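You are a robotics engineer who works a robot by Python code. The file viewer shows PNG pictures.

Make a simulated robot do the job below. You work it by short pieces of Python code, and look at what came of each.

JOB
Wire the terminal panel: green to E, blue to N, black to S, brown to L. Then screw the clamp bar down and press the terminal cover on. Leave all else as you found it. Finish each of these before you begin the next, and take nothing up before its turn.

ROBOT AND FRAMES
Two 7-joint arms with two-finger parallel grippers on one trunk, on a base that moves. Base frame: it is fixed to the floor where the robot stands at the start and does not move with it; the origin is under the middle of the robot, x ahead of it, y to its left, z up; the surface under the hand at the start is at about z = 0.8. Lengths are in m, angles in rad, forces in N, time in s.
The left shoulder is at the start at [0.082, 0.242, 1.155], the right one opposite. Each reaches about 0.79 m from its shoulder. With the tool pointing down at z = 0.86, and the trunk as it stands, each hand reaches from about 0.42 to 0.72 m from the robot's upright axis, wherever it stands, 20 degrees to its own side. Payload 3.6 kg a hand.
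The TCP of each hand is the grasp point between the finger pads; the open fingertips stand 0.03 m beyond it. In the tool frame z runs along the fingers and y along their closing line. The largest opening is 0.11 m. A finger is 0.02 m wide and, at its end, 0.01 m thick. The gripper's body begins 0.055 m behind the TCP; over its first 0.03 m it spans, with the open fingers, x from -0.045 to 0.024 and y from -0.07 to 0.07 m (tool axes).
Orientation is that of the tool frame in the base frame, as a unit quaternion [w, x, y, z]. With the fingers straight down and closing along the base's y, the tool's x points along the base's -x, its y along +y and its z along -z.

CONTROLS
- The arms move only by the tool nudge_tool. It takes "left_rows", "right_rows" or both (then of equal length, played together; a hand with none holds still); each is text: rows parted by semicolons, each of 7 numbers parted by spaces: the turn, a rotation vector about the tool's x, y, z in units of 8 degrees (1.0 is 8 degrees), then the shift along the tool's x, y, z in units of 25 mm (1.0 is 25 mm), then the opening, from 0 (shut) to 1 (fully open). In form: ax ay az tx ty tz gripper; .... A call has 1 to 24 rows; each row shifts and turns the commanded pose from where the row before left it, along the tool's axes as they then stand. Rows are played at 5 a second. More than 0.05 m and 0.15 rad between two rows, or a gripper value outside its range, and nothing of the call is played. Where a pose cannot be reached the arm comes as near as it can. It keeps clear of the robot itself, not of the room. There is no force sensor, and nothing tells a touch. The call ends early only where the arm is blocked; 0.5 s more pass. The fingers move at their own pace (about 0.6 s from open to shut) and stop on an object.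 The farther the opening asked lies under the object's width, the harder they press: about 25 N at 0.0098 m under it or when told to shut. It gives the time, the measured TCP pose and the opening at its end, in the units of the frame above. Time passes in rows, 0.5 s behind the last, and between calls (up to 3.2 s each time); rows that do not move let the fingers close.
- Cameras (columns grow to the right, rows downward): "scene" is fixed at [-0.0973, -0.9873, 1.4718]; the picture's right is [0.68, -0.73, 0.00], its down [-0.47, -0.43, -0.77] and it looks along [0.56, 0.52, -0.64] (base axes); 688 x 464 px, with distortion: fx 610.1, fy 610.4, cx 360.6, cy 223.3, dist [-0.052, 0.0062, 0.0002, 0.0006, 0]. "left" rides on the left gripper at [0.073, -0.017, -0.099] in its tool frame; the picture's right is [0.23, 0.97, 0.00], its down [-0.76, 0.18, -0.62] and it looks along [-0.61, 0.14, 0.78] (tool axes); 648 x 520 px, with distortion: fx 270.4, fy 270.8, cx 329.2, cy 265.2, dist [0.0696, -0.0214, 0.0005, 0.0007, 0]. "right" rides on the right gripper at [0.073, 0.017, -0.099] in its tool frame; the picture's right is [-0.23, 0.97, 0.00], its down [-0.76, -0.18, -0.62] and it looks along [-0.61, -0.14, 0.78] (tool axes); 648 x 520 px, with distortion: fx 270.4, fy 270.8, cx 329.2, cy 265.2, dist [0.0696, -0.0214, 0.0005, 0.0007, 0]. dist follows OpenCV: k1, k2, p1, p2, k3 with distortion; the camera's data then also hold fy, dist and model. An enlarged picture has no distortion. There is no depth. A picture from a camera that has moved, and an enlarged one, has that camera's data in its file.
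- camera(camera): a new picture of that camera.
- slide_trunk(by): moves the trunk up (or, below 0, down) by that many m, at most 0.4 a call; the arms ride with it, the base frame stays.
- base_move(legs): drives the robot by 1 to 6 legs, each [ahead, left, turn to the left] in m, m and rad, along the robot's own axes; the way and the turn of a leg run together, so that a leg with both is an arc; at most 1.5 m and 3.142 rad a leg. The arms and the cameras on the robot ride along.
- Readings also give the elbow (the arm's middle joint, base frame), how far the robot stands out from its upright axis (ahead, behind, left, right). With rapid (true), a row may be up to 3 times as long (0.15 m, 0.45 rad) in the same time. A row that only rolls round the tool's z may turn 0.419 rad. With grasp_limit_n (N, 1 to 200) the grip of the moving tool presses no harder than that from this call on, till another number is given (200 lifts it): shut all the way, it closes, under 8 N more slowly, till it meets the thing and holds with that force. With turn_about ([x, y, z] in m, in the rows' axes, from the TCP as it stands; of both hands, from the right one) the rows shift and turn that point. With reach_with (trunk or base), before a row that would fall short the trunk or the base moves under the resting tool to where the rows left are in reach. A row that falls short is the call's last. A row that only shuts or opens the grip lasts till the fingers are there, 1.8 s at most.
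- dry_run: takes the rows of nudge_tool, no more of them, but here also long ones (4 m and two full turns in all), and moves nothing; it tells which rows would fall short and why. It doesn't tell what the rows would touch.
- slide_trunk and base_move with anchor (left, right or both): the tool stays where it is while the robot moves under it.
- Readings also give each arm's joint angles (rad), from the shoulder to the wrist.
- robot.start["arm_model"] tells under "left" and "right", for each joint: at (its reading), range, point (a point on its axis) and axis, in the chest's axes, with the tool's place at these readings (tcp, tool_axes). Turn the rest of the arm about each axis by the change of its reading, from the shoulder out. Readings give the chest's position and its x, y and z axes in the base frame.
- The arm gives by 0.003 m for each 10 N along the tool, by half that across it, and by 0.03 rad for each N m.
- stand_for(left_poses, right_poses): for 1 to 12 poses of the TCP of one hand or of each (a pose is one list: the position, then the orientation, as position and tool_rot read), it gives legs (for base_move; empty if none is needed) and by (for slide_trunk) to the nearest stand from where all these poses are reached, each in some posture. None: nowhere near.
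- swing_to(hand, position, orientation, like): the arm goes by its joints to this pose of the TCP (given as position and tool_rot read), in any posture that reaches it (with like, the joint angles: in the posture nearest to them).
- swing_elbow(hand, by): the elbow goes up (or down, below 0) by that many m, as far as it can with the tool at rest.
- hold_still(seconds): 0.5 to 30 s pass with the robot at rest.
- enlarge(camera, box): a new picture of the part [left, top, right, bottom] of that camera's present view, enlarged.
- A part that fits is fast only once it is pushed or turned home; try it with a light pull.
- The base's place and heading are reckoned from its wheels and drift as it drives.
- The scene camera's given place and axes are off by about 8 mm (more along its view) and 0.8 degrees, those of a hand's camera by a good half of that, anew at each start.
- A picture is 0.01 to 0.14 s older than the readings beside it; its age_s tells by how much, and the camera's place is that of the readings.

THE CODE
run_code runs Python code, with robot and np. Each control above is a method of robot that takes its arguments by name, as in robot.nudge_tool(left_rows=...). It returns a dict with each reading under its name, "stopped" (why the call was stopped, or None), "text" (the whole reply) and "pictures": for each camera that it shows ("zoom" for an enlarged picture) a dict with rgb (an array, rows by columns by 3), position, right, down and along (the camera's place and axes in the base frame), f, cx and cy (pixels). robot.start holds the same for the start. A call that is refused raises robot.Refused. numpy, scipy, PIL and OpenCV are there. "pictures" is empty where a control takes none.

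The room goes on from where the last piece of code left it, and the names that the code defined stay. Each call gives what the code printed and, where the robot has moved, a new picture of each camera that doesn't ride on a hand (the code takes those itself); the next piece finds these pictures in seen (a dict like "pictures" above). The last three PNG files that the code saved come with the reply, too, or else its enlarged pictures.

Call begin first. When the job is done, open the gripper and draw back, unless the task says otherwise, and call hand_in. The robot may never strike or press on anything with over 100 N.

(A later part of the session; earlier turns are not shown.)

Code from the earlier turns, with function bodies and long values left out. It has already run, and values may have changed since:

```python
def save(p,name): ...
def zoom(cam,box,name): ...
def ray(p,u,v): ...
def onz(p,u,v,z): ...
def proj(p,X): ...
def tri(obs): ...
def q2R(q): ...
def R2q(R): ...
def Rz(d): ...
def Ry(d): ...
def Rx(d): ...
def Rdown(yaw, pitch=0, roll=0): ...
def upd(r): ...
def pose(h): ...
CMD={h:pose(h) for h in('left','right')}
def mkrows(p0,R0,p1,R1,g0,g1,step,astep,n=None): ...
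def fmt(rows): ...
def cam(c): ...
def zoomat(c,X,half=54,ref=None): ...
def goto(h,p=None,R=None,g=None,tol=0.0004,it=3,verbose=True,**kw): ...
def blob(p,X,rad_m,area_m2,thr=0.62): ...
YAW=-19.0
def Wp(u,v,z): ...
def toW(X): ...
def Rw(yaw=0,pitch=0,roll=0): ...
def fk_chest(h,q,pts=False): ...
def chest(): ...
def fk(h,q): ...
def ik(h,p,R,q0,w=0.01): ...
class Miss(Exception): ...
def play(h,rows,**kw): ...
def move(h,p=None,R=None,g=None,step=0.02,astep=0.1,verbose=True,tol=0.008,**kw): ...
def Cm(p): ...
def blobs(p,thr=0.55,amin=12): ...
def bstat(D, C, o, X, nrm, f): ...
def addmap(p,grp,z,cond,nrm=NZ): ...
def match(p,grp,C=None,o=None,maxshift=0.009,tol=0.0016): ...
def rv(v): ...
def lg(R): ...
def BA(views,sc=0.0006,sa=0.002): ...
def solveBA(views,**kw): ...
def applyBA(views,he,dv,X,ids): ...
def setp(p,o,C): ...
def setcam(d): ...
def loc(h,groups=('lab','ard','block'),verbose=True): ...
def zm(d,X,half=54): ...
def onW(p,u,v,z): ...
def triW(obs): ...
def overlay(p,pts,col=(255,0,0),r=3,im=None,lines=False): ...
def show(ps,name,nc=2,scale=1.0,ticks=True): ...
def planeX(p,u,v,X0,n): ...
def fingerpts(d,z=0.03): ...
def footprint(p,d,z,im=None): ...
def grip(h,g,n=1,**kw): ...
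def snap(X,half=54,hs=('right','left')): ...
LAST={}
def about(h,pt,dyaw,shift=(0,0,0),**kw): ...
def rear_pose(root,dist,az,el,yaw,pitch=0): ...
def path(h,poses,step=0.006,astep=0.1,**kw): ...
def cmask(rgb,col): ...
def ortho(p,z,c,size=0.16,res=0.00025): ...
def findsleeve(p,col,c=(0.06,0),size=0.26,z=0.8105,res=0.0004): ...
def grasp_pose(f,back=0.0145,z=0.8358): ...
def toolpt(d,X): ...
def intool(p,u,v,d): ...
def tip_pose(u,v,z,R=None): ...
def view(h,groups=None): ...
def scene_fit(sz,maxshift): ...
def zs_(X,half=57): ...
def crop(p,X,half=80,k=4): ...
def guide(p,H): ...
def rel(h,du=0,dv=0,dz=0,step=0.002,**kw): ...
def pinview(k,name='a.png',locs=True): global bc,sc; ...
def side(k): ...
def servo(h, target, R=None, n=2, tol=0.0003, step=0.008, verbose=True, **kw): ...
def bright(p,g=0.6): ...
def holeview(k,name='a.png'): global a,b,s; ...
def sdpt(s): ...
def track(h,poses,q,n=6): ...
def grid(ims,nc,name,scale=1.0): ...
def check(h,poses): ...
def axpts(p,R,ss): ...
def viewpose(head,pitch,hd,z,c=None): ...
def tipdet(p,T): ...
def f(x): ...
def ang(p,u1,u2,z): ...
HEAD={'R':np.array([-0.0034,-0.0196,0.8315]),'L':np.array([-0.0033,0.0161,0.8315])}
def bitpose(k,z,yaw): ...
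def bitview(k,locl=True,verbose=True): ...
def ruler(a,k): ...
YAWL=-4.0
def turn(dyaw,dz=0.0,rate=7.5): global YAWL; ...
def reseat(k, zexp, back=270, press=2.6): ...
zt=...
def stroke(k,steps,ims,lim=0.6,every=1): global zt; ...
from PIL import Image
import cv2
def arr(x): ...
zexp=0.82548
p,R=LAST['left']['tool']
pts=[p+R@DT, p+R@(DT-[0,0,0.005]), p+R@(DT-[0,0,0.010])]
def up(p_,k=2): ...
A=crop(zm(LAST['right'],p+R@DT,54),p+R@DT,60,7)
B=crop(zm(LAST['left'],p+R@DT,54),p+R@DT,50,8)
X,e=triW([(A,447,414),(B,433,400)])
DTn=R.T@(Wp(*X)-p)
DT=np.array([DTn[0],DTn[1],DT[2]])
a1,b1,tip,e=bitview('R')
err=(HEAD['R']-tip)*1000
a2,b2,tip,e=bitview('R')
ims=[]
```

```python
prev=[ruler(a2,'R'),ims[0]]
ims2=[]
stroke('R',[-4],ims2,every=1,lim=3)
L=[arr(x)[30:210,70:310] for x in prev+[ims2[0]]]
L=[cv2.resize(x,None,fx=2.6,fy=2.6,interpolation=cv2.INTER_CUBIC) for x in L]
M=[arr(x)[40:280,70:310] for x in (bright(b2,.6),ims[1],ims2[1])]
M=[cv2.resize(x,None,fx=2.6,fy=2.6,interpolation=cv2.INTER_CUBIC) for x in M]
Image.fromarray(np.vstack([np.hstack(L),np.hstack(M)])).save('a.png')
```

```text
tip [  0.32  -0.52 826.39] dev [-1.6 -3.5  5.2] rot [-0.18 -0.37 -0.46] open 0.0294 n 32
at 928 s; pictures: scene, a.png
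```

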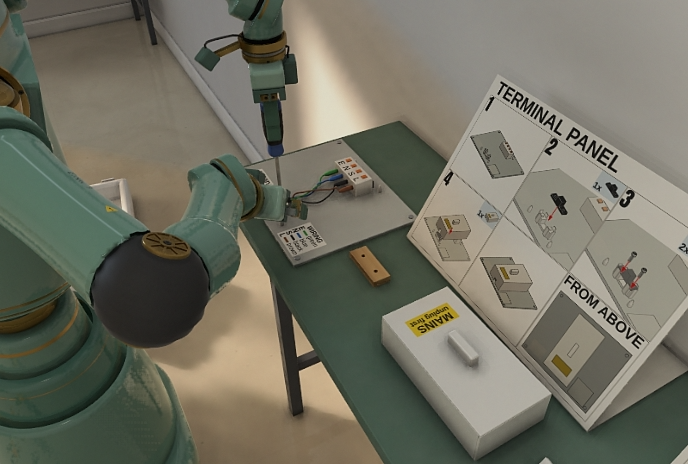

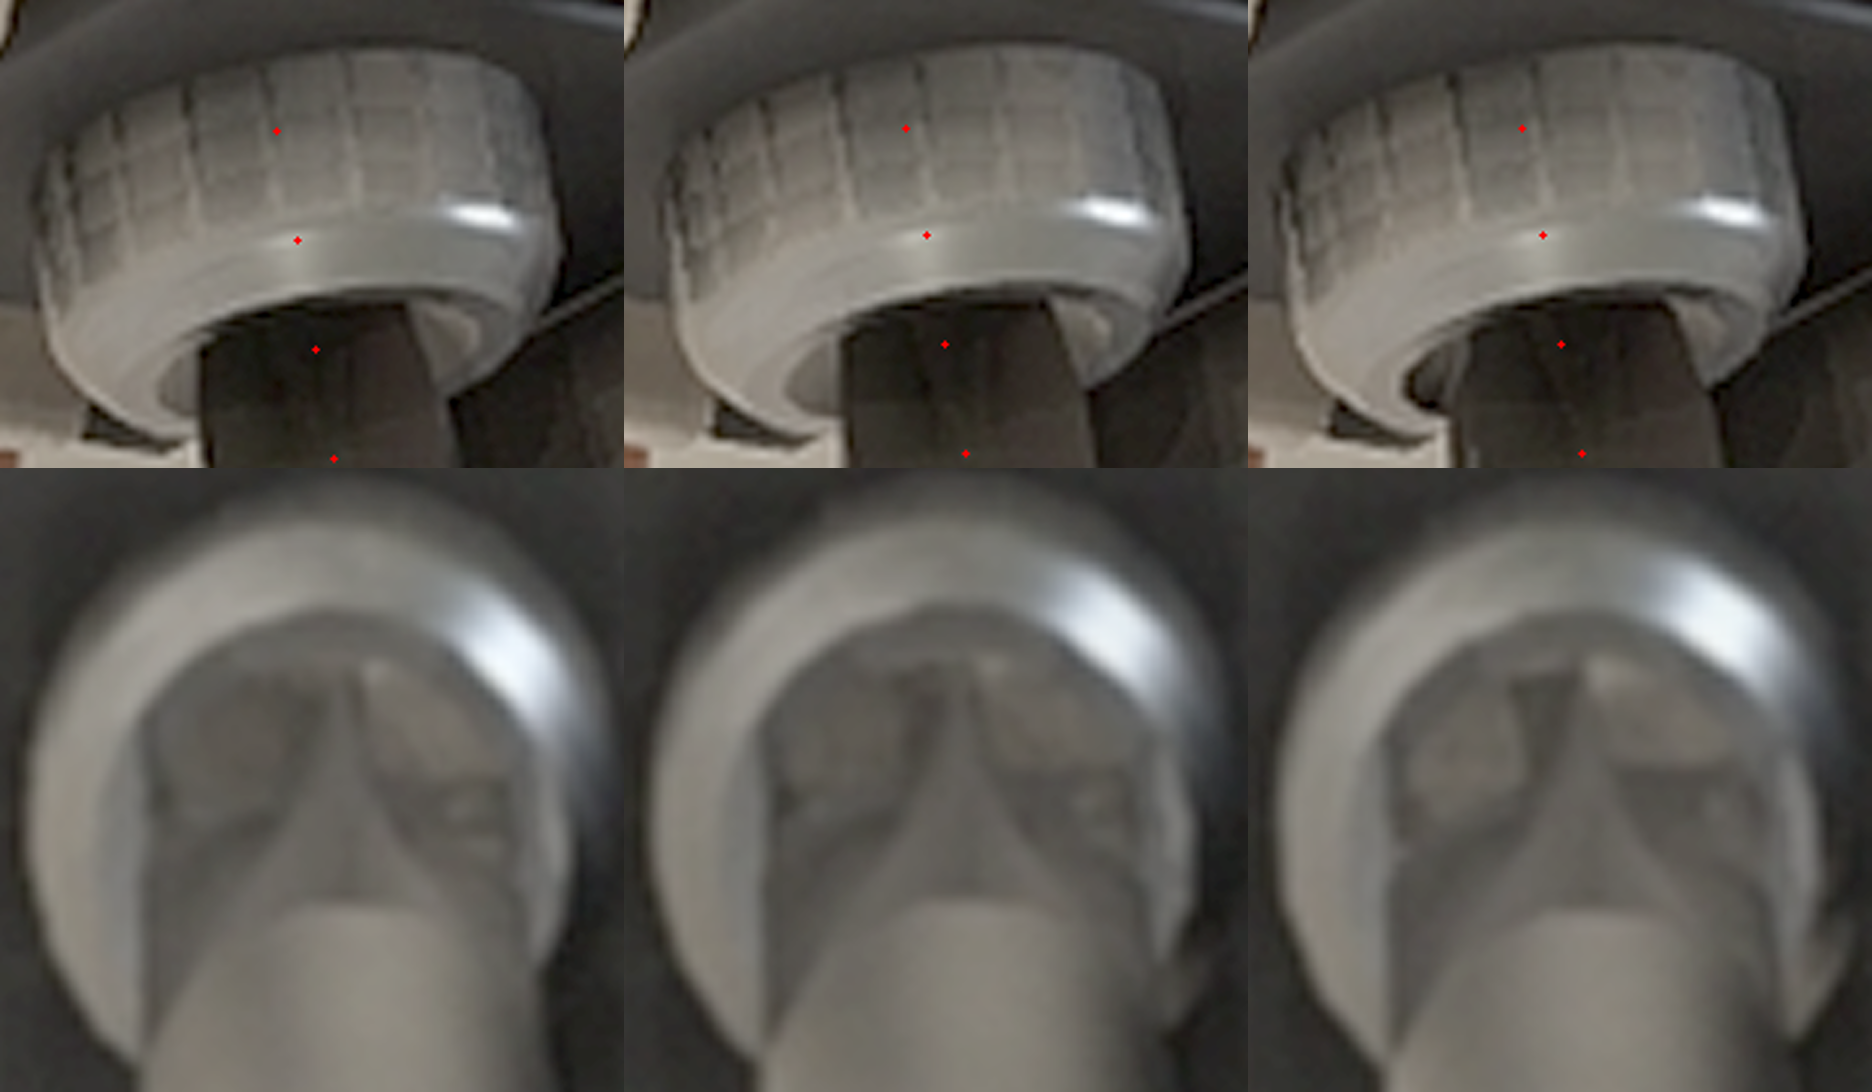

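```python
rel('left',0,0,4,step=0.002)
a,b,tip,e=bitview('R')
rel('left',0,0,5,step=0.002)
a1,b1,tip,e=bitview('R')
show([ruler(a,'R'),bright(b,.6),ruler(a1,'R'),bright(b1,.6)],'a.png',4)
```

```text
tip [ -0.21  -0.57 826.82] dev [-1.8 -3.8  1.6] rot [-0.1  -0.26 -0.49] open 0.0294 n 32
tip [ -0.5   -0.12 831.44] dev [-1.9 -3.4  1.3] rot [-0.09 -0.21 -0.5 ] open 0.0294 n 32
at 930 s; pictures: scene, a.png
```

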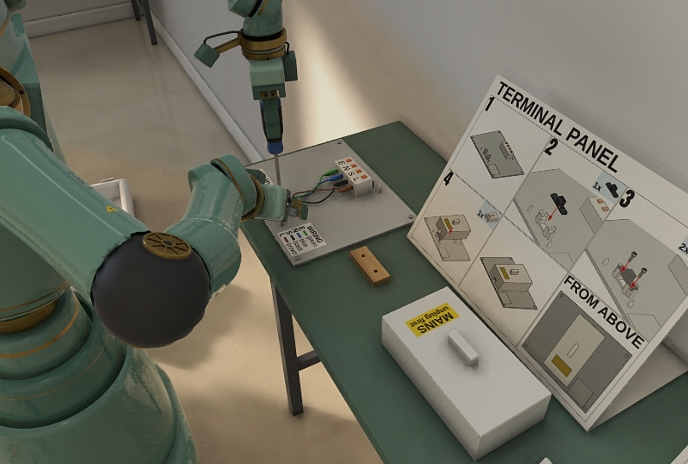

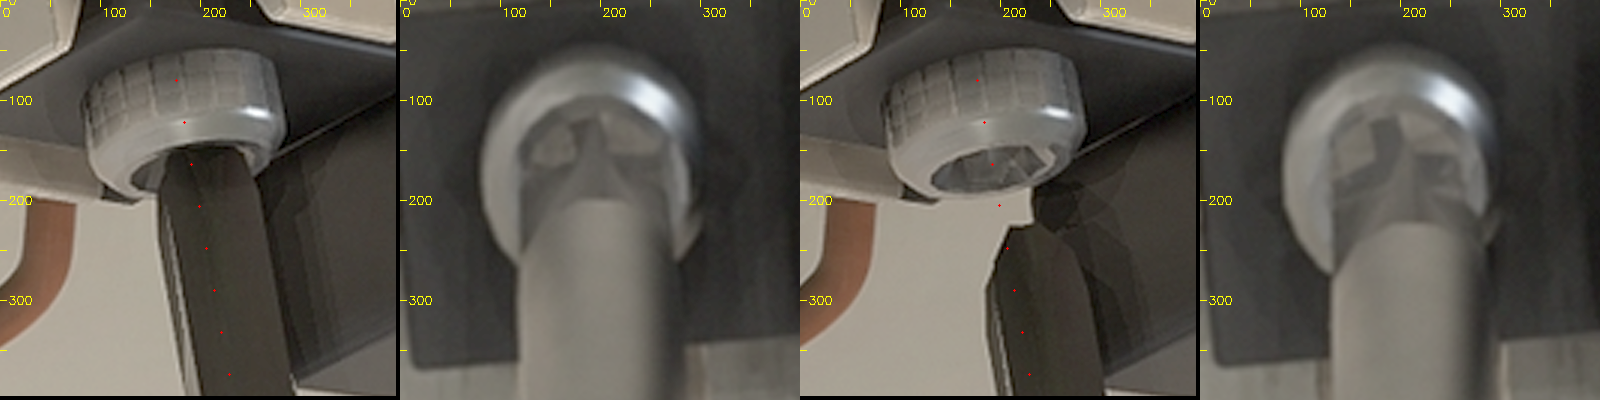

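```python
rel('left',0,0,15,step=0.005)
turn(14,0)
print(YAWL)
d=servo('left',*bitpose('L',0.846,-4))
d=servo('left',*bitpose('L',0.8345,-4),step=0.004)
a,b,tip,e=bitview('L')
p,R=LAST['left']['tool']
pts=[p+R@DT, p+R@(DT-[0,0,0.005]), p+R@(DT-[0,0,0.010])]
A=crop(zm(LAST['right'],p+R@DT,54),p+R@DT,60,7);B=crop(zm(LAST['left'],p+R@DT,54),p+R@DT,50,8)
show([overlay(A,pts+[Wp(*HEAD['L'])],r=2,im=bright(A,0.6)),overlay(B,pts+[Wp(*HEAD['L'])],r=2,im=bright(B,0.6))],'a.png',2)
```

```text
-4.0
servo left 32 [-0.0021  0.0162  1.0196] err [ 1.1  -0.29  0.95] dev [-0.7 -3.7  2.1] deg [-0.03 -0.18 -0.3 ]
servo left 32 [-0.0034  0.0168  1.0069] err [-0.26  0.37 -0.22] dev [-1.1 -2.9  1.4] deg [ 0.02 -0.15 -0.27]
tip [  0.18   0.42 834.27] dev [-1.1 -3.   1.4] rot [ 0.03 -0.15 -0.27] open 0.0294 n 32
at 935 s; pictures: scene, a.png
```

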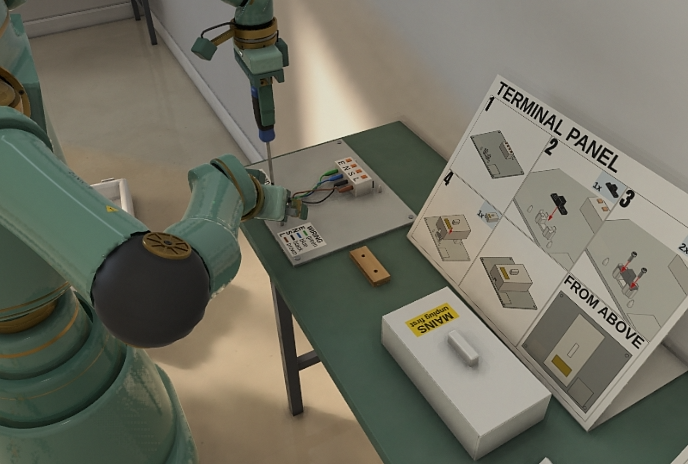

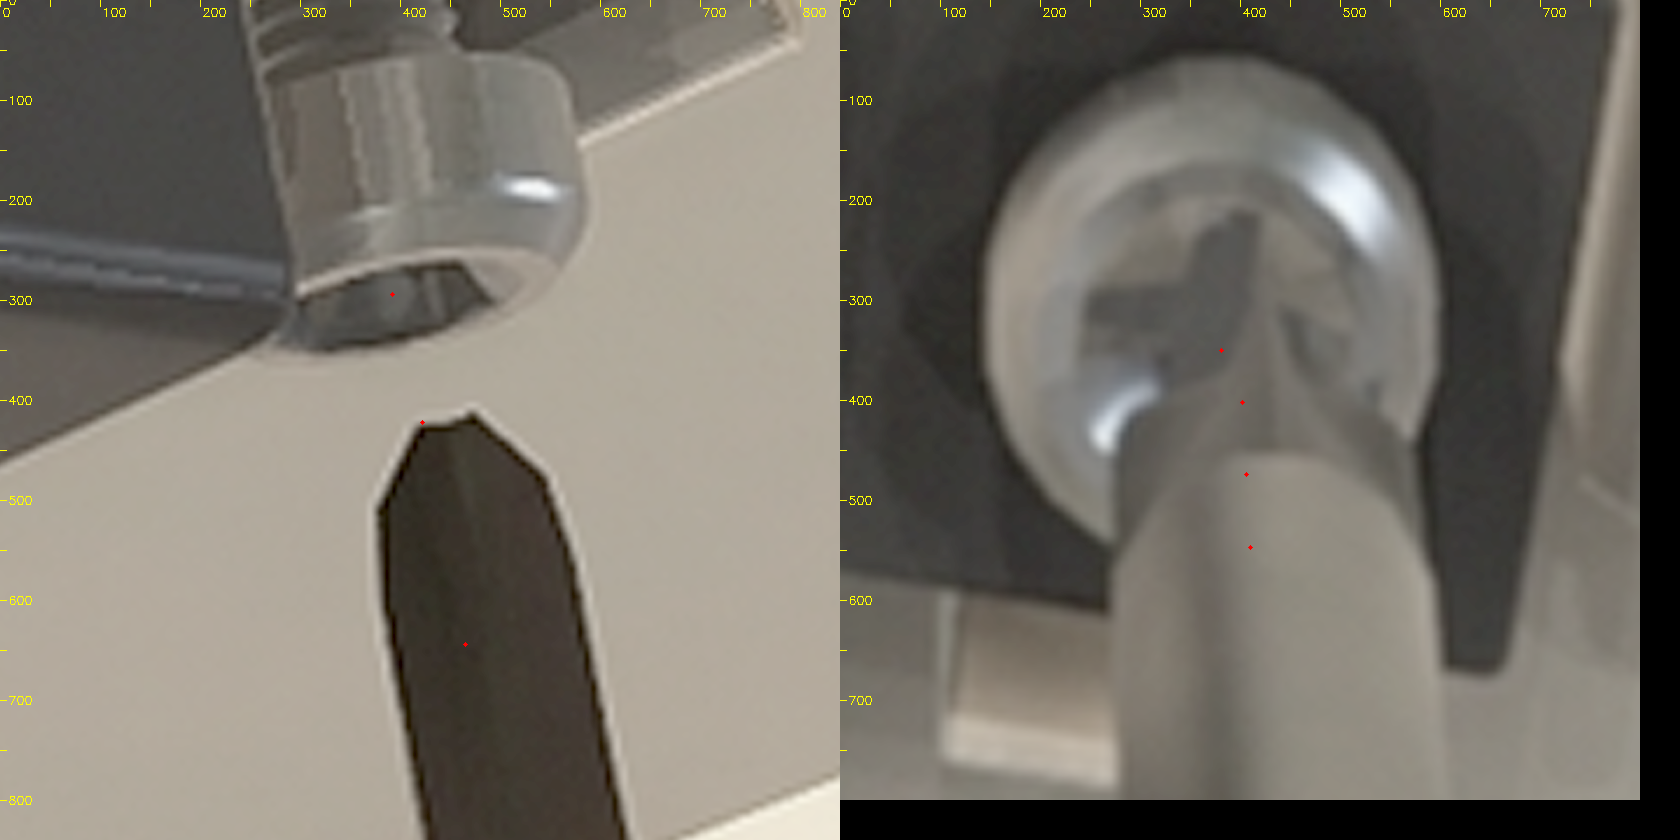

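```python
X,e=triW([(A,447,420),(B,430,400)]);print(X,e)
DTn=R.T@(Wp(*X)-p);print(DTn,DT)
DT=np.array([DTn[0],DTn[1],DT[2]])
P=[onW(B,*q,0.8305) for q in [(245,315),(515,340),(395,213)]]
print(P, np.degrees(np.arctan2(P[1][0]-P[0][0],-(P[1][1]-P[0][1]))))
a,b,tip,e=bitview('L')
err=(HEAD['L']-tip)*1000;rel('left',err[0],err[1],0,step=0.002)
turn(-6,0)
a,b,tip,e=bitview('L')
p,R=LAST['left']['tool']
pts=[p+R@DT, p+R@(DT-[0,0,0.005]), p+R@(DT-[0,0,0.010])]
A=crop(zm(LAST['right'],p+R@DT,54),p+R@DT,60,7);B=crop(zm(LAST['left'],p+R@DT,54),p+R@DT,50,8)
show([overlay(A,pts+[Wp(*HEAD['L'])],r=2,im=bright(A,0.6)),overlay(B,pts+[Wp(*HEAD['L'])],r=2,im=bright(B,0.6))],'a.png',2)
```

```text
[-0.0033  0.0171  0.8343] [0.05 0.05]
[0.0003 0.0002 0.1726] [ 0.0001 -0.0004  0.1726]
[array([-0.0033,  0.0133,  0.8305]), array([-0.0037,  0.0188,  0.8305]), array([-0.0057,  0.016 ,  0.8305])] -176.0837480713979
tip [  0.01   1.   834.27] dev [-1.1 -2.9  1.4] rot [ 0.02 -0.15 -0.27] open 0.0294 n 32
tip [ -0.25   0.22 835.08] dev [-1.2 -2.6  2.2] rot [-0.02 -0.11 -0.22] open 0.0294 n 32
at 936 s; pictures: scene, a.png
```

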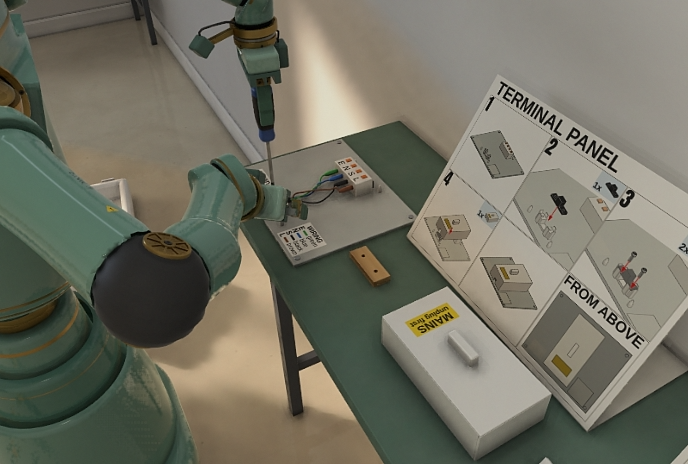

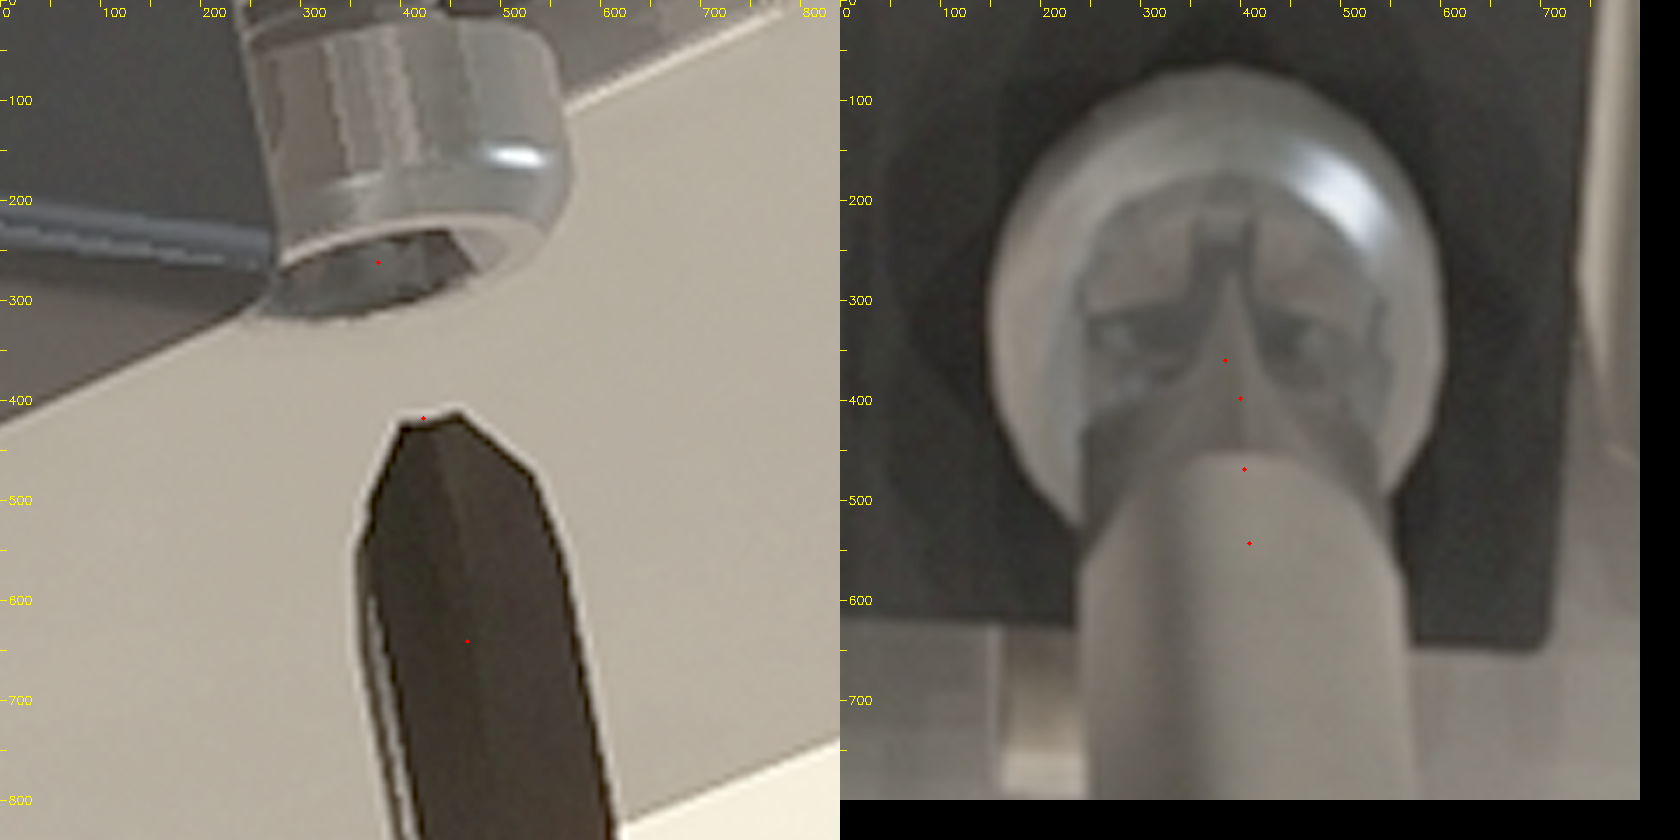

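```python
zexp=0.82865
err=(HEAD['L']-tip)*1000;rel('left',err[0],err[1],(zexp+0.0015-tip[2])*1000,step=0.002)
a1,b1,tip,e=bitview('L')
err=(HEAD['L']-tip)*1000;rel('left',np.clip(err[0],-.5,.5),np.clip(err[1],-.5,.5),(zexp-tip[2])*1000-2.6,step=0.001)
a2,b2,tip,e=bitview('L')
ims=[ruler(a1,'L'),bright(b1,.6),ruler(a2,'L'),bright(b2,.6)]
if abs(tip[2]-zexp)<0.0008:
    stroke('L',[-24,-30],ims,every=1,lim=0.9)
show(ims,'a.png',4)
```

```text
tip [ -0.18  -0.84 830.61] dev [-1.4 -3.5  2.6] rot [ 0.   -0.11 -0.18] open 0.0294 n 32
tip [  0.16   0.11 828.46] dev [-1.1 -3.3  5. ] rot [ 0.1  -0.05 -0.19] open 0.0294 n 32
tip [  0.26  -0.03 828.4 ] dev [-1.2 -2.7  5. ] rot [-0.17 -0.12 -0.14] open 0.0294 n 32
tip [  0.26  -0.22 828.36] dev [-1.4 -3.4  5.1] rot [-0.01 -0.18 -0.33] open 0.0294 n 26
at 941 s; pictures: scene, a.png
```

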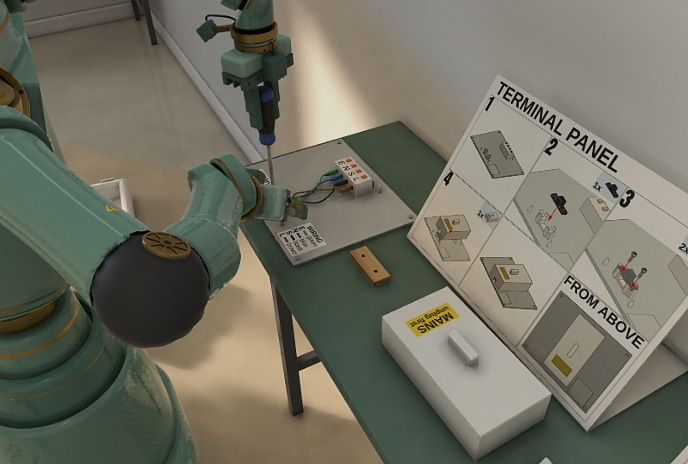

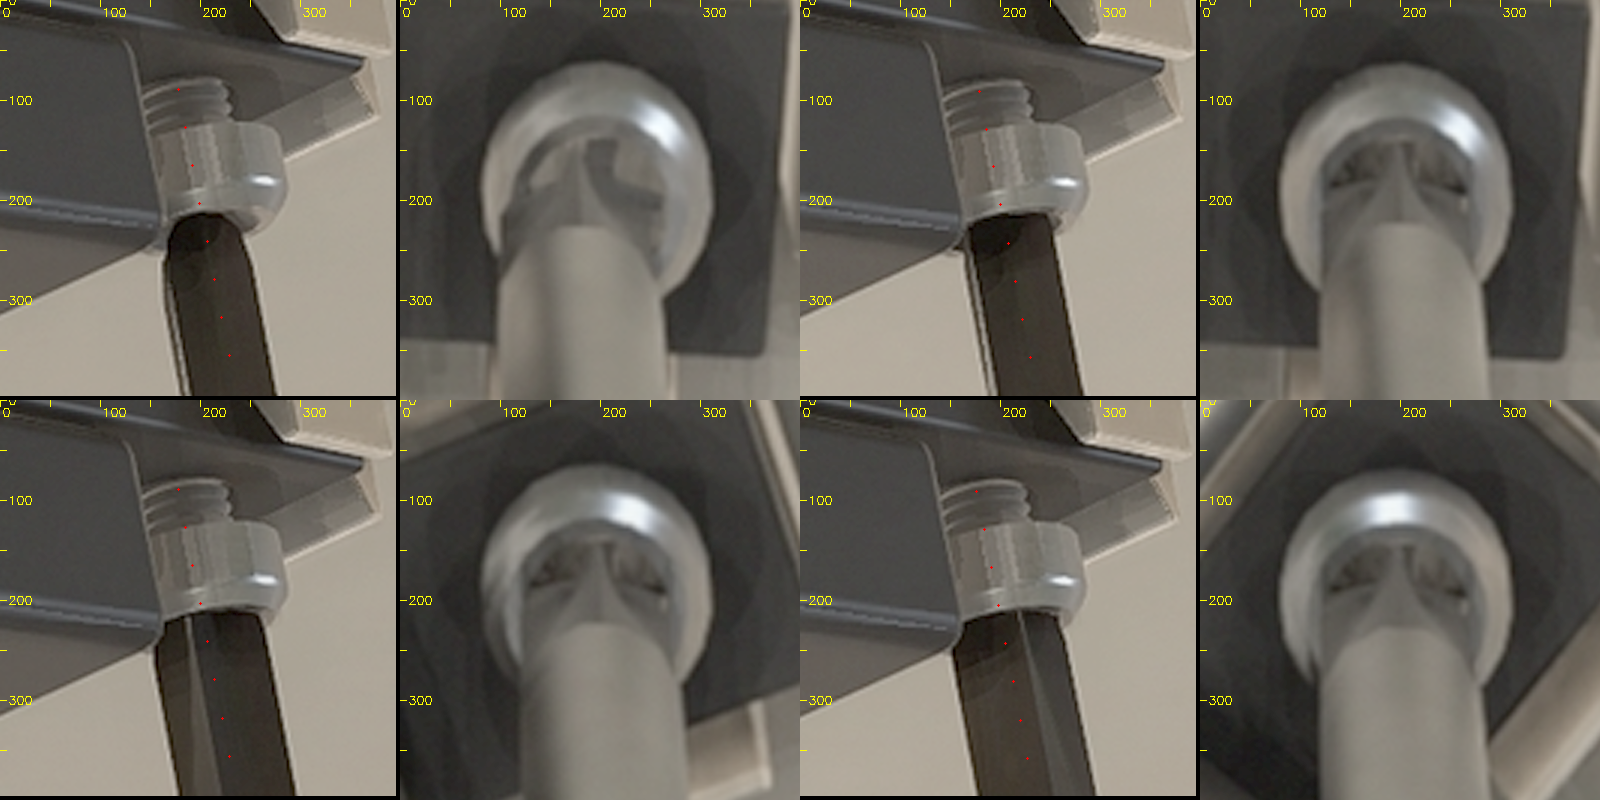

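```python
ims=[]
stroke('L',[-70]*3,ims,every=3,lim=0.9);print(YAWL,zt)
a,b,tip,ok=reseat('L',zt);ims+=[ruler(a,'L'),bright(b,.6)];print(ok,YAWL)
if ok:
    stroke('L',[-90]*3,ims,every=3,lim=0.9);print(YAWL,zt)
show(ims,'a.png',4)
```

```text
tip [  0.17  -0.64 828.19] dev [-1.2 -3.9  5. ] rot [ 0.05 -0.1  -0.2 ] open 0.0294 n 23
tip [ -0.38  -0.49 828.09] dev [-2.  -3.9  5.1] rot [ 0.08 -0.2  -0.12] open 0.0294 n 32
tip [ -0.52  -0.27 827.9 ] dev [-1.6 -3.8  5.1] rot [ 0.12  0.01 -0.49] open 0.0294 n 8
-274.0 0.8278976545088907
tip [ -0.17   0.35 827.89] dev [-1.4 -3.6  5.1] rot [-0.03  0.04 -0.3 ] open 0.0294 n 32
True -4.0
tip [  0.38  -0.1  827.6 ] dev [-1.6 -3.   5. ] rot [-0.37 -0.21 -0.4 ] open 0.0294 n 14
tip [ -0.03  -0.58 827.54] dev [-1.5 -3.6  5.2] rot [-0.34 -0.04 -0.23] open 0.0294 n 32
tip [ -0.48  -0.45 827.41] dev [-1.2 -3.9  5.2] rot [-0.18  0.2  -0.44] open 0.0294 n 8
-274.0 0.8274089721734312
at 970 s; pictures: scene, a.png
```

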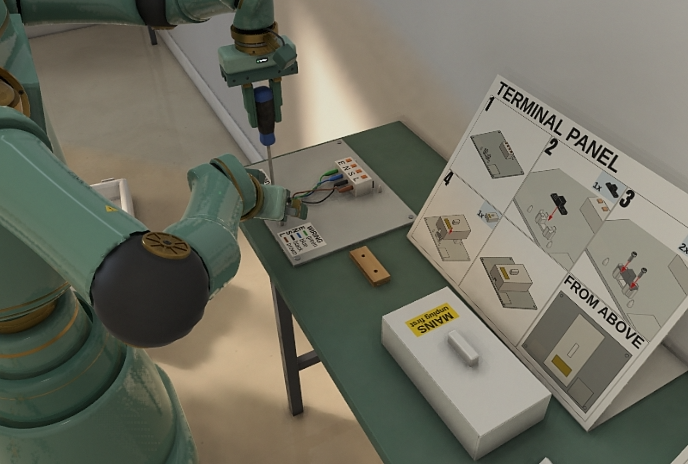

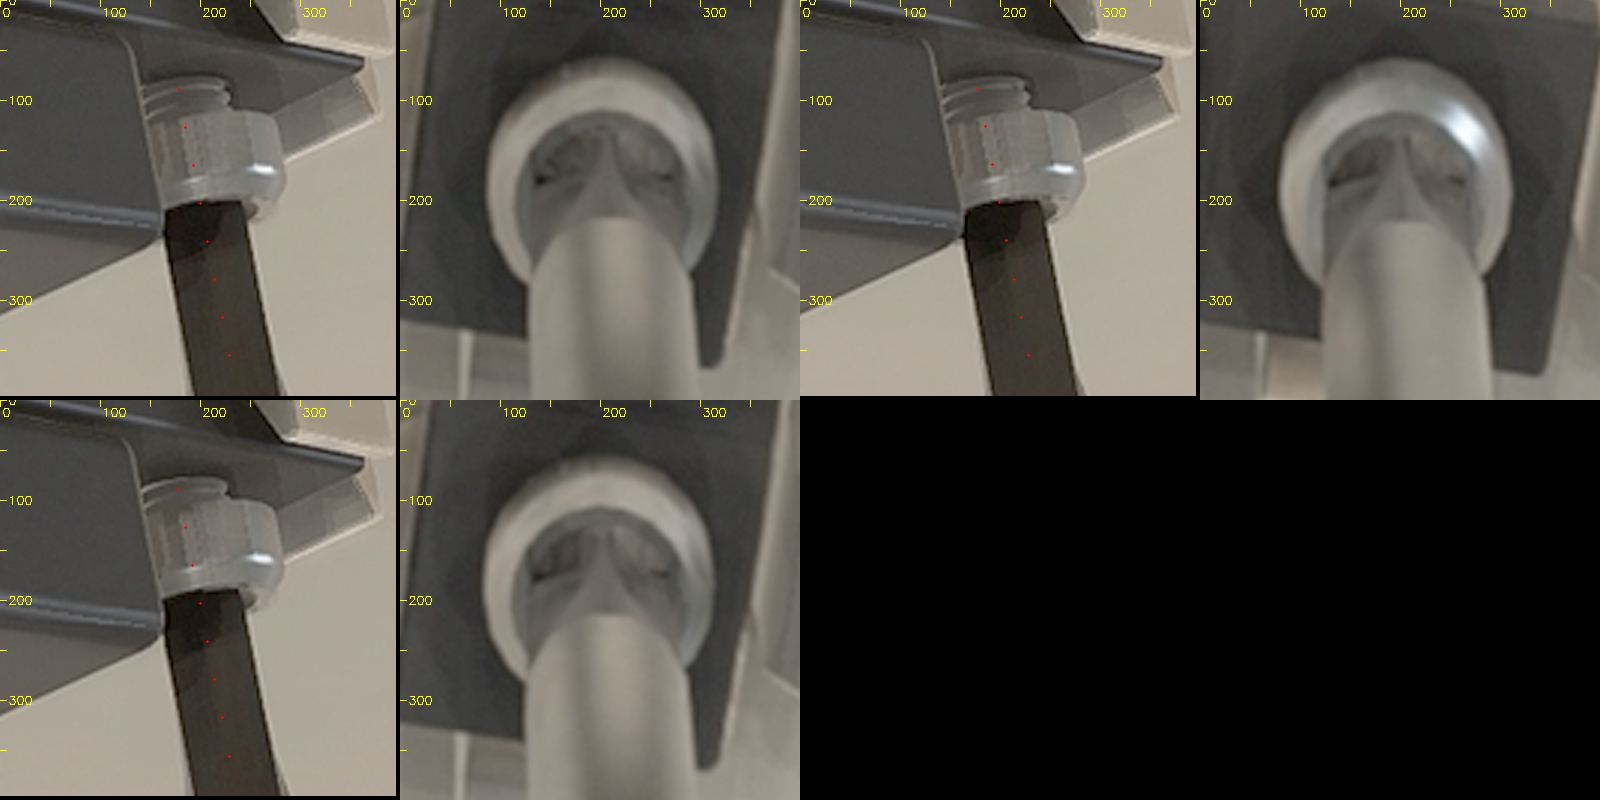

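```python
ims=[];TL=534
for s in range(3):
    a,b,tip,ok=reseat('L',zt);print(ok,YAWL)
    if not ok: ims+=[ruler(a,'L'),bright(b,.6)];break
    hit=stroke('L',[-90]*3,ims,every=3,lim=0.6);TL+=-4-YAWL;print(YAWL,zt,TL)
    if hit: break
show(ims,'a.png',4)
```

```text
tip [ -0.33   0.31 827.3 ] dev [-1.4 -3.2  5.9] rot [ 0.21 -0.   -0.62] open 0.0294 n 32
True -4.0
tip [  0.34   0.11 827.02] dev [-0.7 -3.   5.8] rot [ 0.04 -0.01  0.11] open 0.0294 n 14
tip [  0.13  -0.52 826.87] dev [-1.1 -3.6  5.9] rot [ 0.05 -0.06 -0.43] open 0.0294 n 32
tip [ -0.56  -0.92 826.65] dev [-1.7 -3.7  5.9] rot [-0.05 -0.02 -0.23] open 0.0294 n 8
-274.0 0.8266523022144824 804.0
tip [ -0.76   0.36 826.67] dev [-1.7 -2.4  6.1] rot [ 0.26  0.03 -0.32] open 0.0294 n 32
True -4.0
tip [  0.15   0.02 826.46] dev [-1.1 -2.8  6.1] rot [ 0.29 -0.08 -0.3 ] open 0.029 n 14
tip [  0.1   -0.33 826.31] dev [-1.9 -3.1  6.1] rot [ 0.28 -0.34 -0.27] open 0.029 n 32
tip [ -0.42  -0.86 826.15] dev [-1.1 -3.1  6.2] rot [ 0.1   0.11 -0.47] open 0.029 n 8
-274.0 0.8261508339961194 1074.0
left W [-0.0039  0.015   1.003 ] err mm [-1.6 -4.  12.2] rot [-0.07 -0.36 -0.65] open 0.029 t 1022.1
time_s: 1022.1
left_position: [0.4332, -0.2885, 1.003]
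left_tool_rot: [0.003, 0.205, 0.979, -0.001]
left_opening: 0.029
left_joint angles: [2.152, -0.113, -1.981, 1.374, 2.506, -1.471, 1.656]
left_elbow: [0.4287, -0.0103, 1.269]
right_position: [0.3472, -0.3685, 0.8864]
right_tool_rot: [0.366, -0.261, 0.887, 0.109]
right_opening: 0.11
right_joint angles: [1.525, 1.257, -1.904, 2.354, 0.881, -0.604, 0.707]
right_elbow: [0.0375, -0.6252, 1.1241]
left joints allow a turn about the tool's z of: [5.411, -1.571]
trunk travel left (down, up): [-0.275, 0.488]
robot x, y, heading: [0.0236, -0.0613, -0.329]
stands out: [0.514, 0.318, 0.301, 0.597]
chest position: [0.0796, -0.0803, 1.1626]
chest axes: [[0.9323, -0.3193, -0.1697], [0.324, 0.9461, 0.0001], [0.1606, -0.055, 0.9855]]
Traceback (most recent call last):
  File "code134", line 3, in <module>
    a,b,tip,ok=reseat('L',zt);print(ok,YAWL)
               ~~~~~~^^^^^^^^
  File "code114", line 9, in reseat
    err=(HEAD[k]-tip)*1000;rel('left',np.clip(err[0],-.5,.5),np.clip(err[1],-.5,.5),(zexp-tip[2])*1000-press,step=0.001)
                           ~~~^^^^^^^^^^^^^^^^^^^^^^^^^^^^^^^^^^^^^^^^^^^^^^^^^^^^^^^^^^^^^^^^^^^^^^^^^^^^^^^^^^^^^^^^^^
  File "code42", line 5, in rel
    return move(h,CMD[h][0]+Rz(YAW)@np.array([du,dv,dz])/1000,step=step,verbose=False,**kw)
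  File "code15", line 19, in move
    if bad: print(r['text']); raise Miss()
                              ^^^^^^^^^^^^
Miss
at 1022 s; pictures: scene, 3211_zoom.png, 3212_zoom.png, 3213_zoom.png
```

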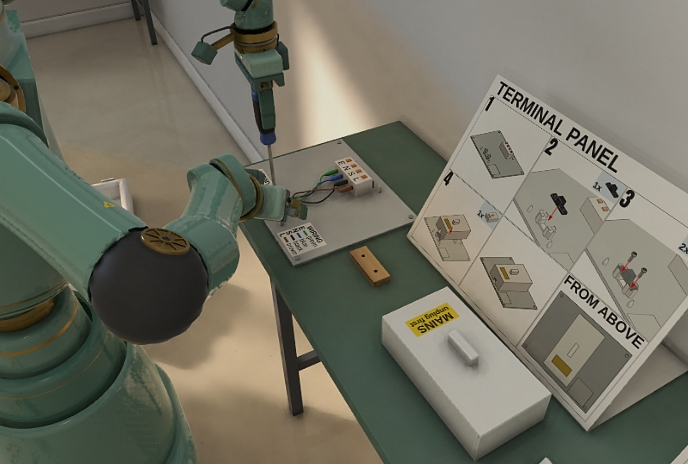

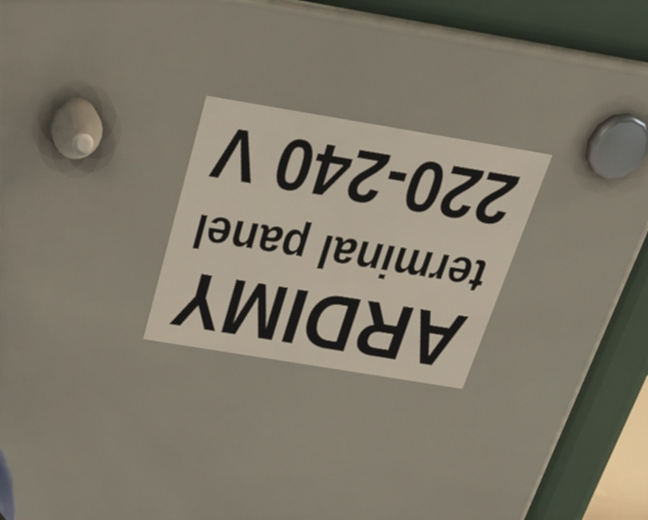

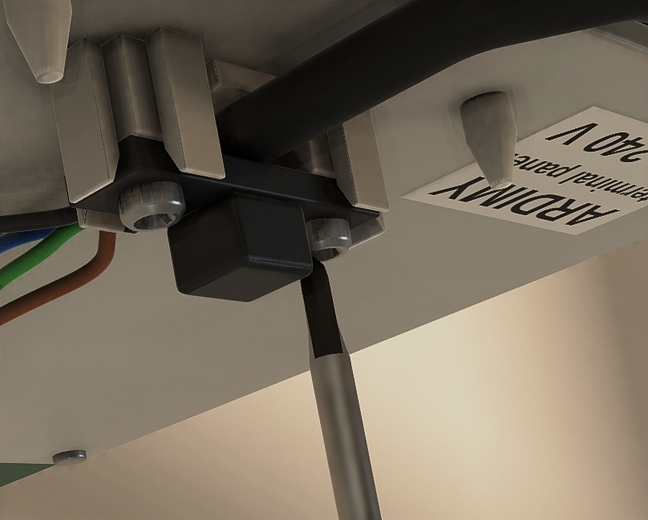

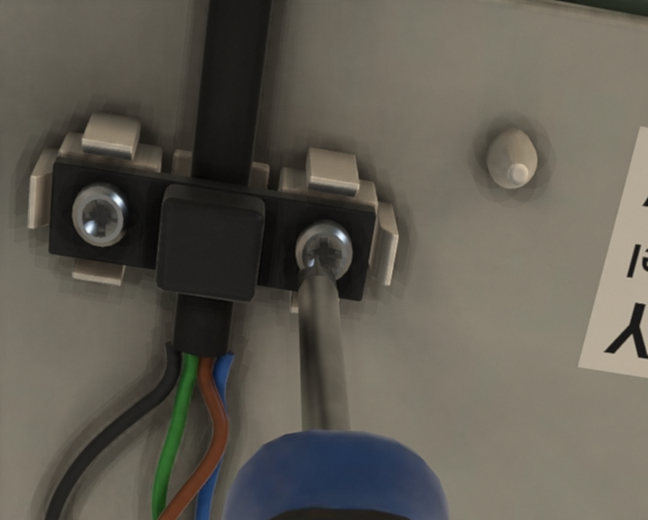

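```python
move('left',CMD['left'][0]+[0,0,0.014],step=0.005,tol=0.012)
def tipview(k):
    global A,B,p,R
    a,b,tip,e=bitview(k)
    p,R=LAST['left']['tool']
    pts=[p+R@DT, p+R@(DT-[0,0,0.005]), p+R@(DT-[0,0,0.010])]
    A=crop(zm(LAST['right'],p+R@DT,54),p+R@DT,60,7);B=crop(zm(LAST['left'],p+R@DT,54),p+R@DT,50,8)
    H=Wp(HEAD[k][0],HEAD[k][1],0.829)
    show([overlay(A,pts+[H],r=2,im=bright(A,0.6)),overlay(B,pts+[H],r=2,im=bright(B,0.6))],'a.png',2)
    return tip
tip=tipview('L')
```

```text
left W [-0.0026  0.0165  1.0092] err mm [-0.3 -2.5  4.4] rot [-0.1  -0.13 -0.43] open 0.029 t 1023.3
tip [  0.87  -0.45 835.24] dev [-0.2 -3.2  3.1] rot [-0.13 -0.12 -0.33] open 0.029 n 32
at 1023 s; pictures: scene, a.png
```

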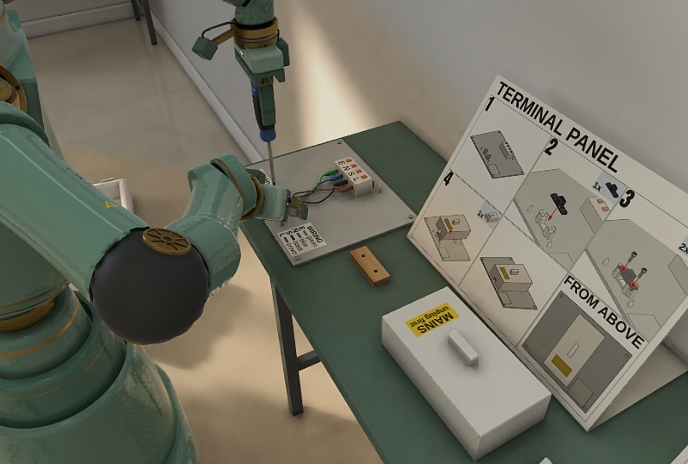

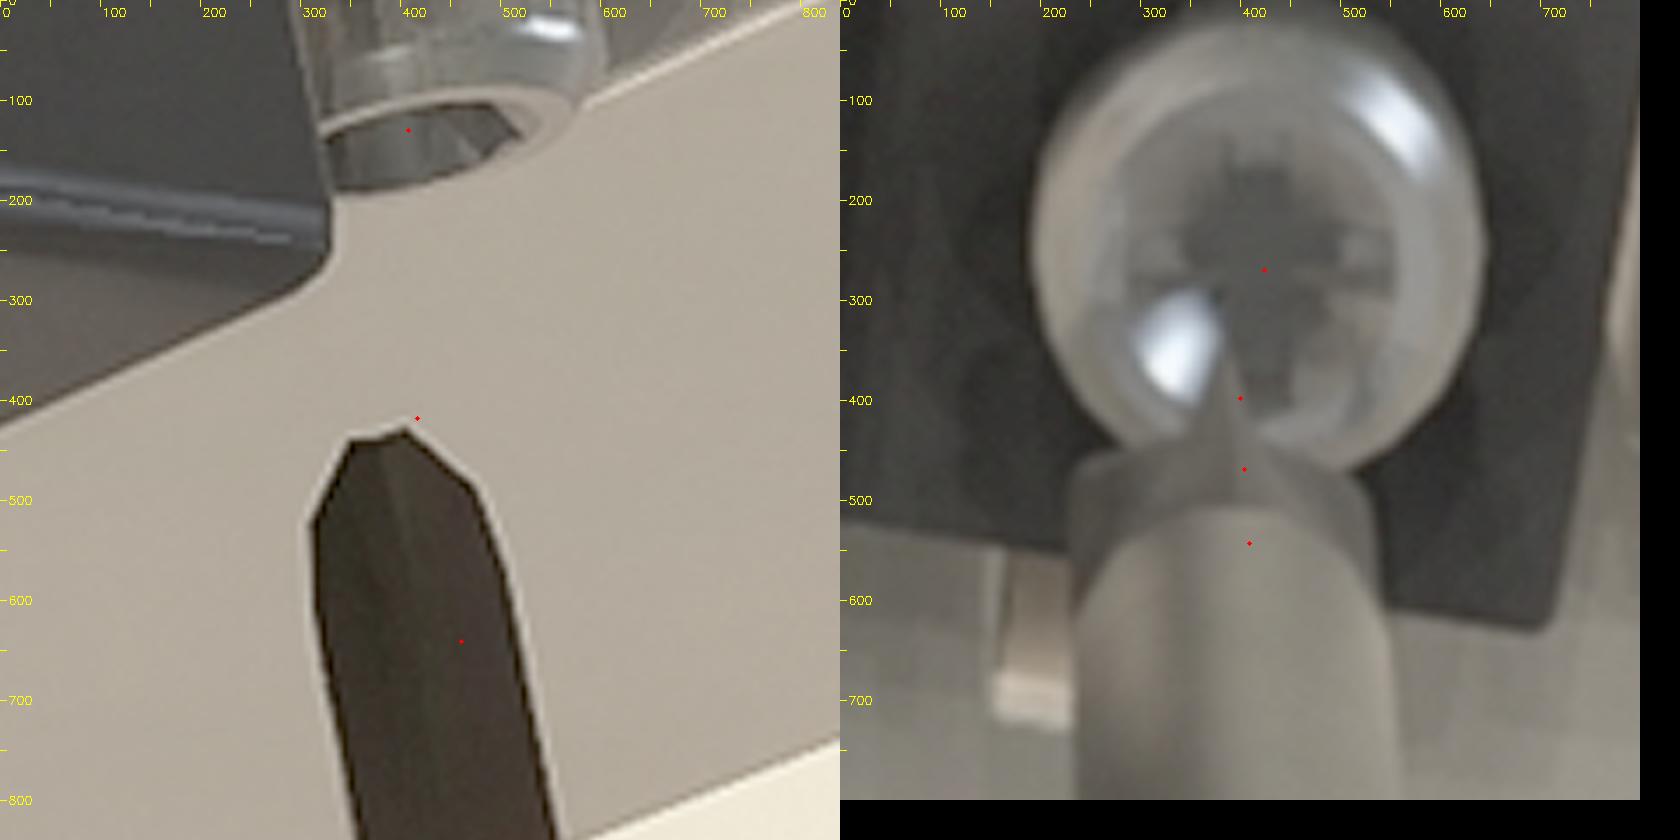

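```python
X,e=triW([(A,378,437),(B,386,452)]);print(X,e)
DTn=R.T@(Wp(*X)-p);print(DTn,DT)
dzz=DTn[2]-DT[2];DT=DTn.copy()
zexp=0.82615
for it in range(2):
    a,b,tip,e=bitview('L')
    err=(HEAD['L']-tip)*1000;rel('left',err[0],err[1],(0.8305-tip[2])*1000,step=0.002)
tip=tipview('L')
```

```text
[-0.0014  0.0155  0.8353] [0. 0.]
[-0.0007  0.0001  0.1725] [0.0003 0.0002 0.1726]
tip [  1.91  -0.56 835.31] dev [-0.2 -3.2  3.1] rot [-0.12 -0.12 -0.32] open 0.029 n 32
tip [  0.49   0.55 831.31] dev [ 0.3 -2.8  3.9] rot [-0.09 -0.13 -0.35] open 0.029 n 32
tip [ -0.42  -0.22 830.5 ] dev [-0.2 -3.   3.9] rot [-0.1  -0.13 -0.32] open 0.029 n 32
at 1025 s; pictures: scene, a.png
```

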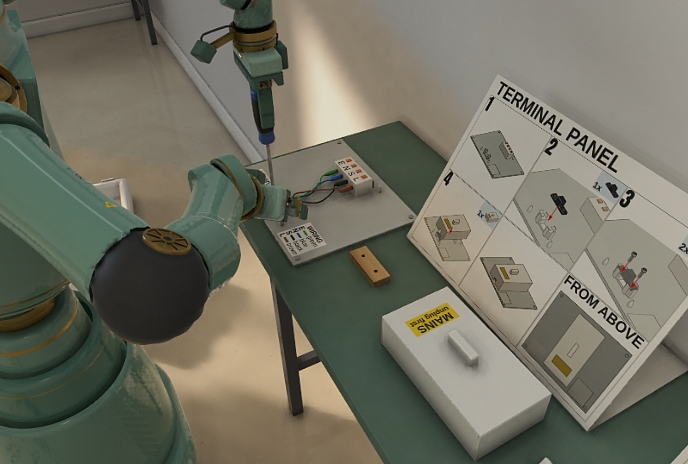

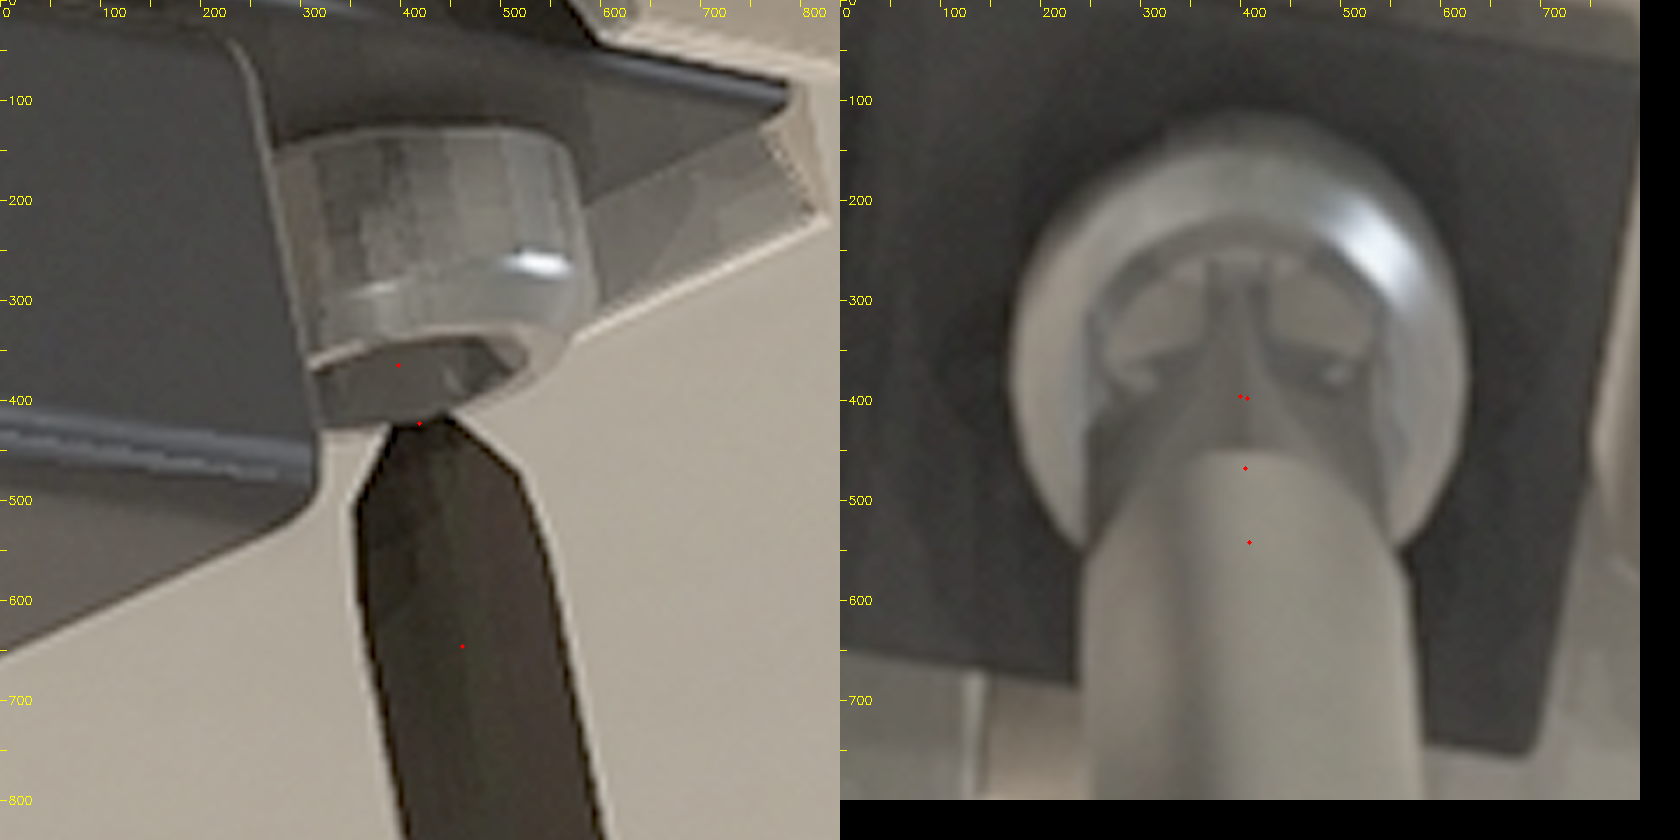

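```python
def rel(h,du=0,dv=0,dz=0,step=0.002,tol=0.014,**kw):
    return move(h,CMD[h][0]+Rz(YAW)@np.array([du,dv,dz])/1000,step=step,verbose=False,tol=tol,**kw)
rel('left',0.2,0.1,(zexp-tip[2])*1000-2.6,step=0.0012)
a,b,tip,e=bitview('L');ims=[ruler(a,'L'),bright(b,.6)]
if abs(tip[2]-zexp)<0.0007:
    hit=stroke('L',[-90]*3,ims,every=3,lim=0.6);TL+=-4-YAWL;print(YAWL,zt,TL)
show(ims,'a.png',4)
```

```text
tip [  0.22   0.17 826.18] dev [-0.9 -3.1  6.5] rot [ 0.06 -0.53 -0.29] open 0.029 n 32
tip [  0.27  -0.34 826.26] dev [-0.4 -3.   6.8] rot [-0.16 -0.37 -0.24] open 0.029 n 15
tip [ -0.34  -0.39 825.83] dev [-1.2 -3.8  6.5] rot [ 0.09 -0.45 -0.4 ] open 0.029 n 32
tip [ -0.32  -0.1  825.62] dev [-0.7 -3.5  6.5] rot [ 0.08 -0.27 -0.36] open 0.029 n 8
-274.0 0.8256217622999356 1344.0
at 1036 s; pictures: scene, a.png
```

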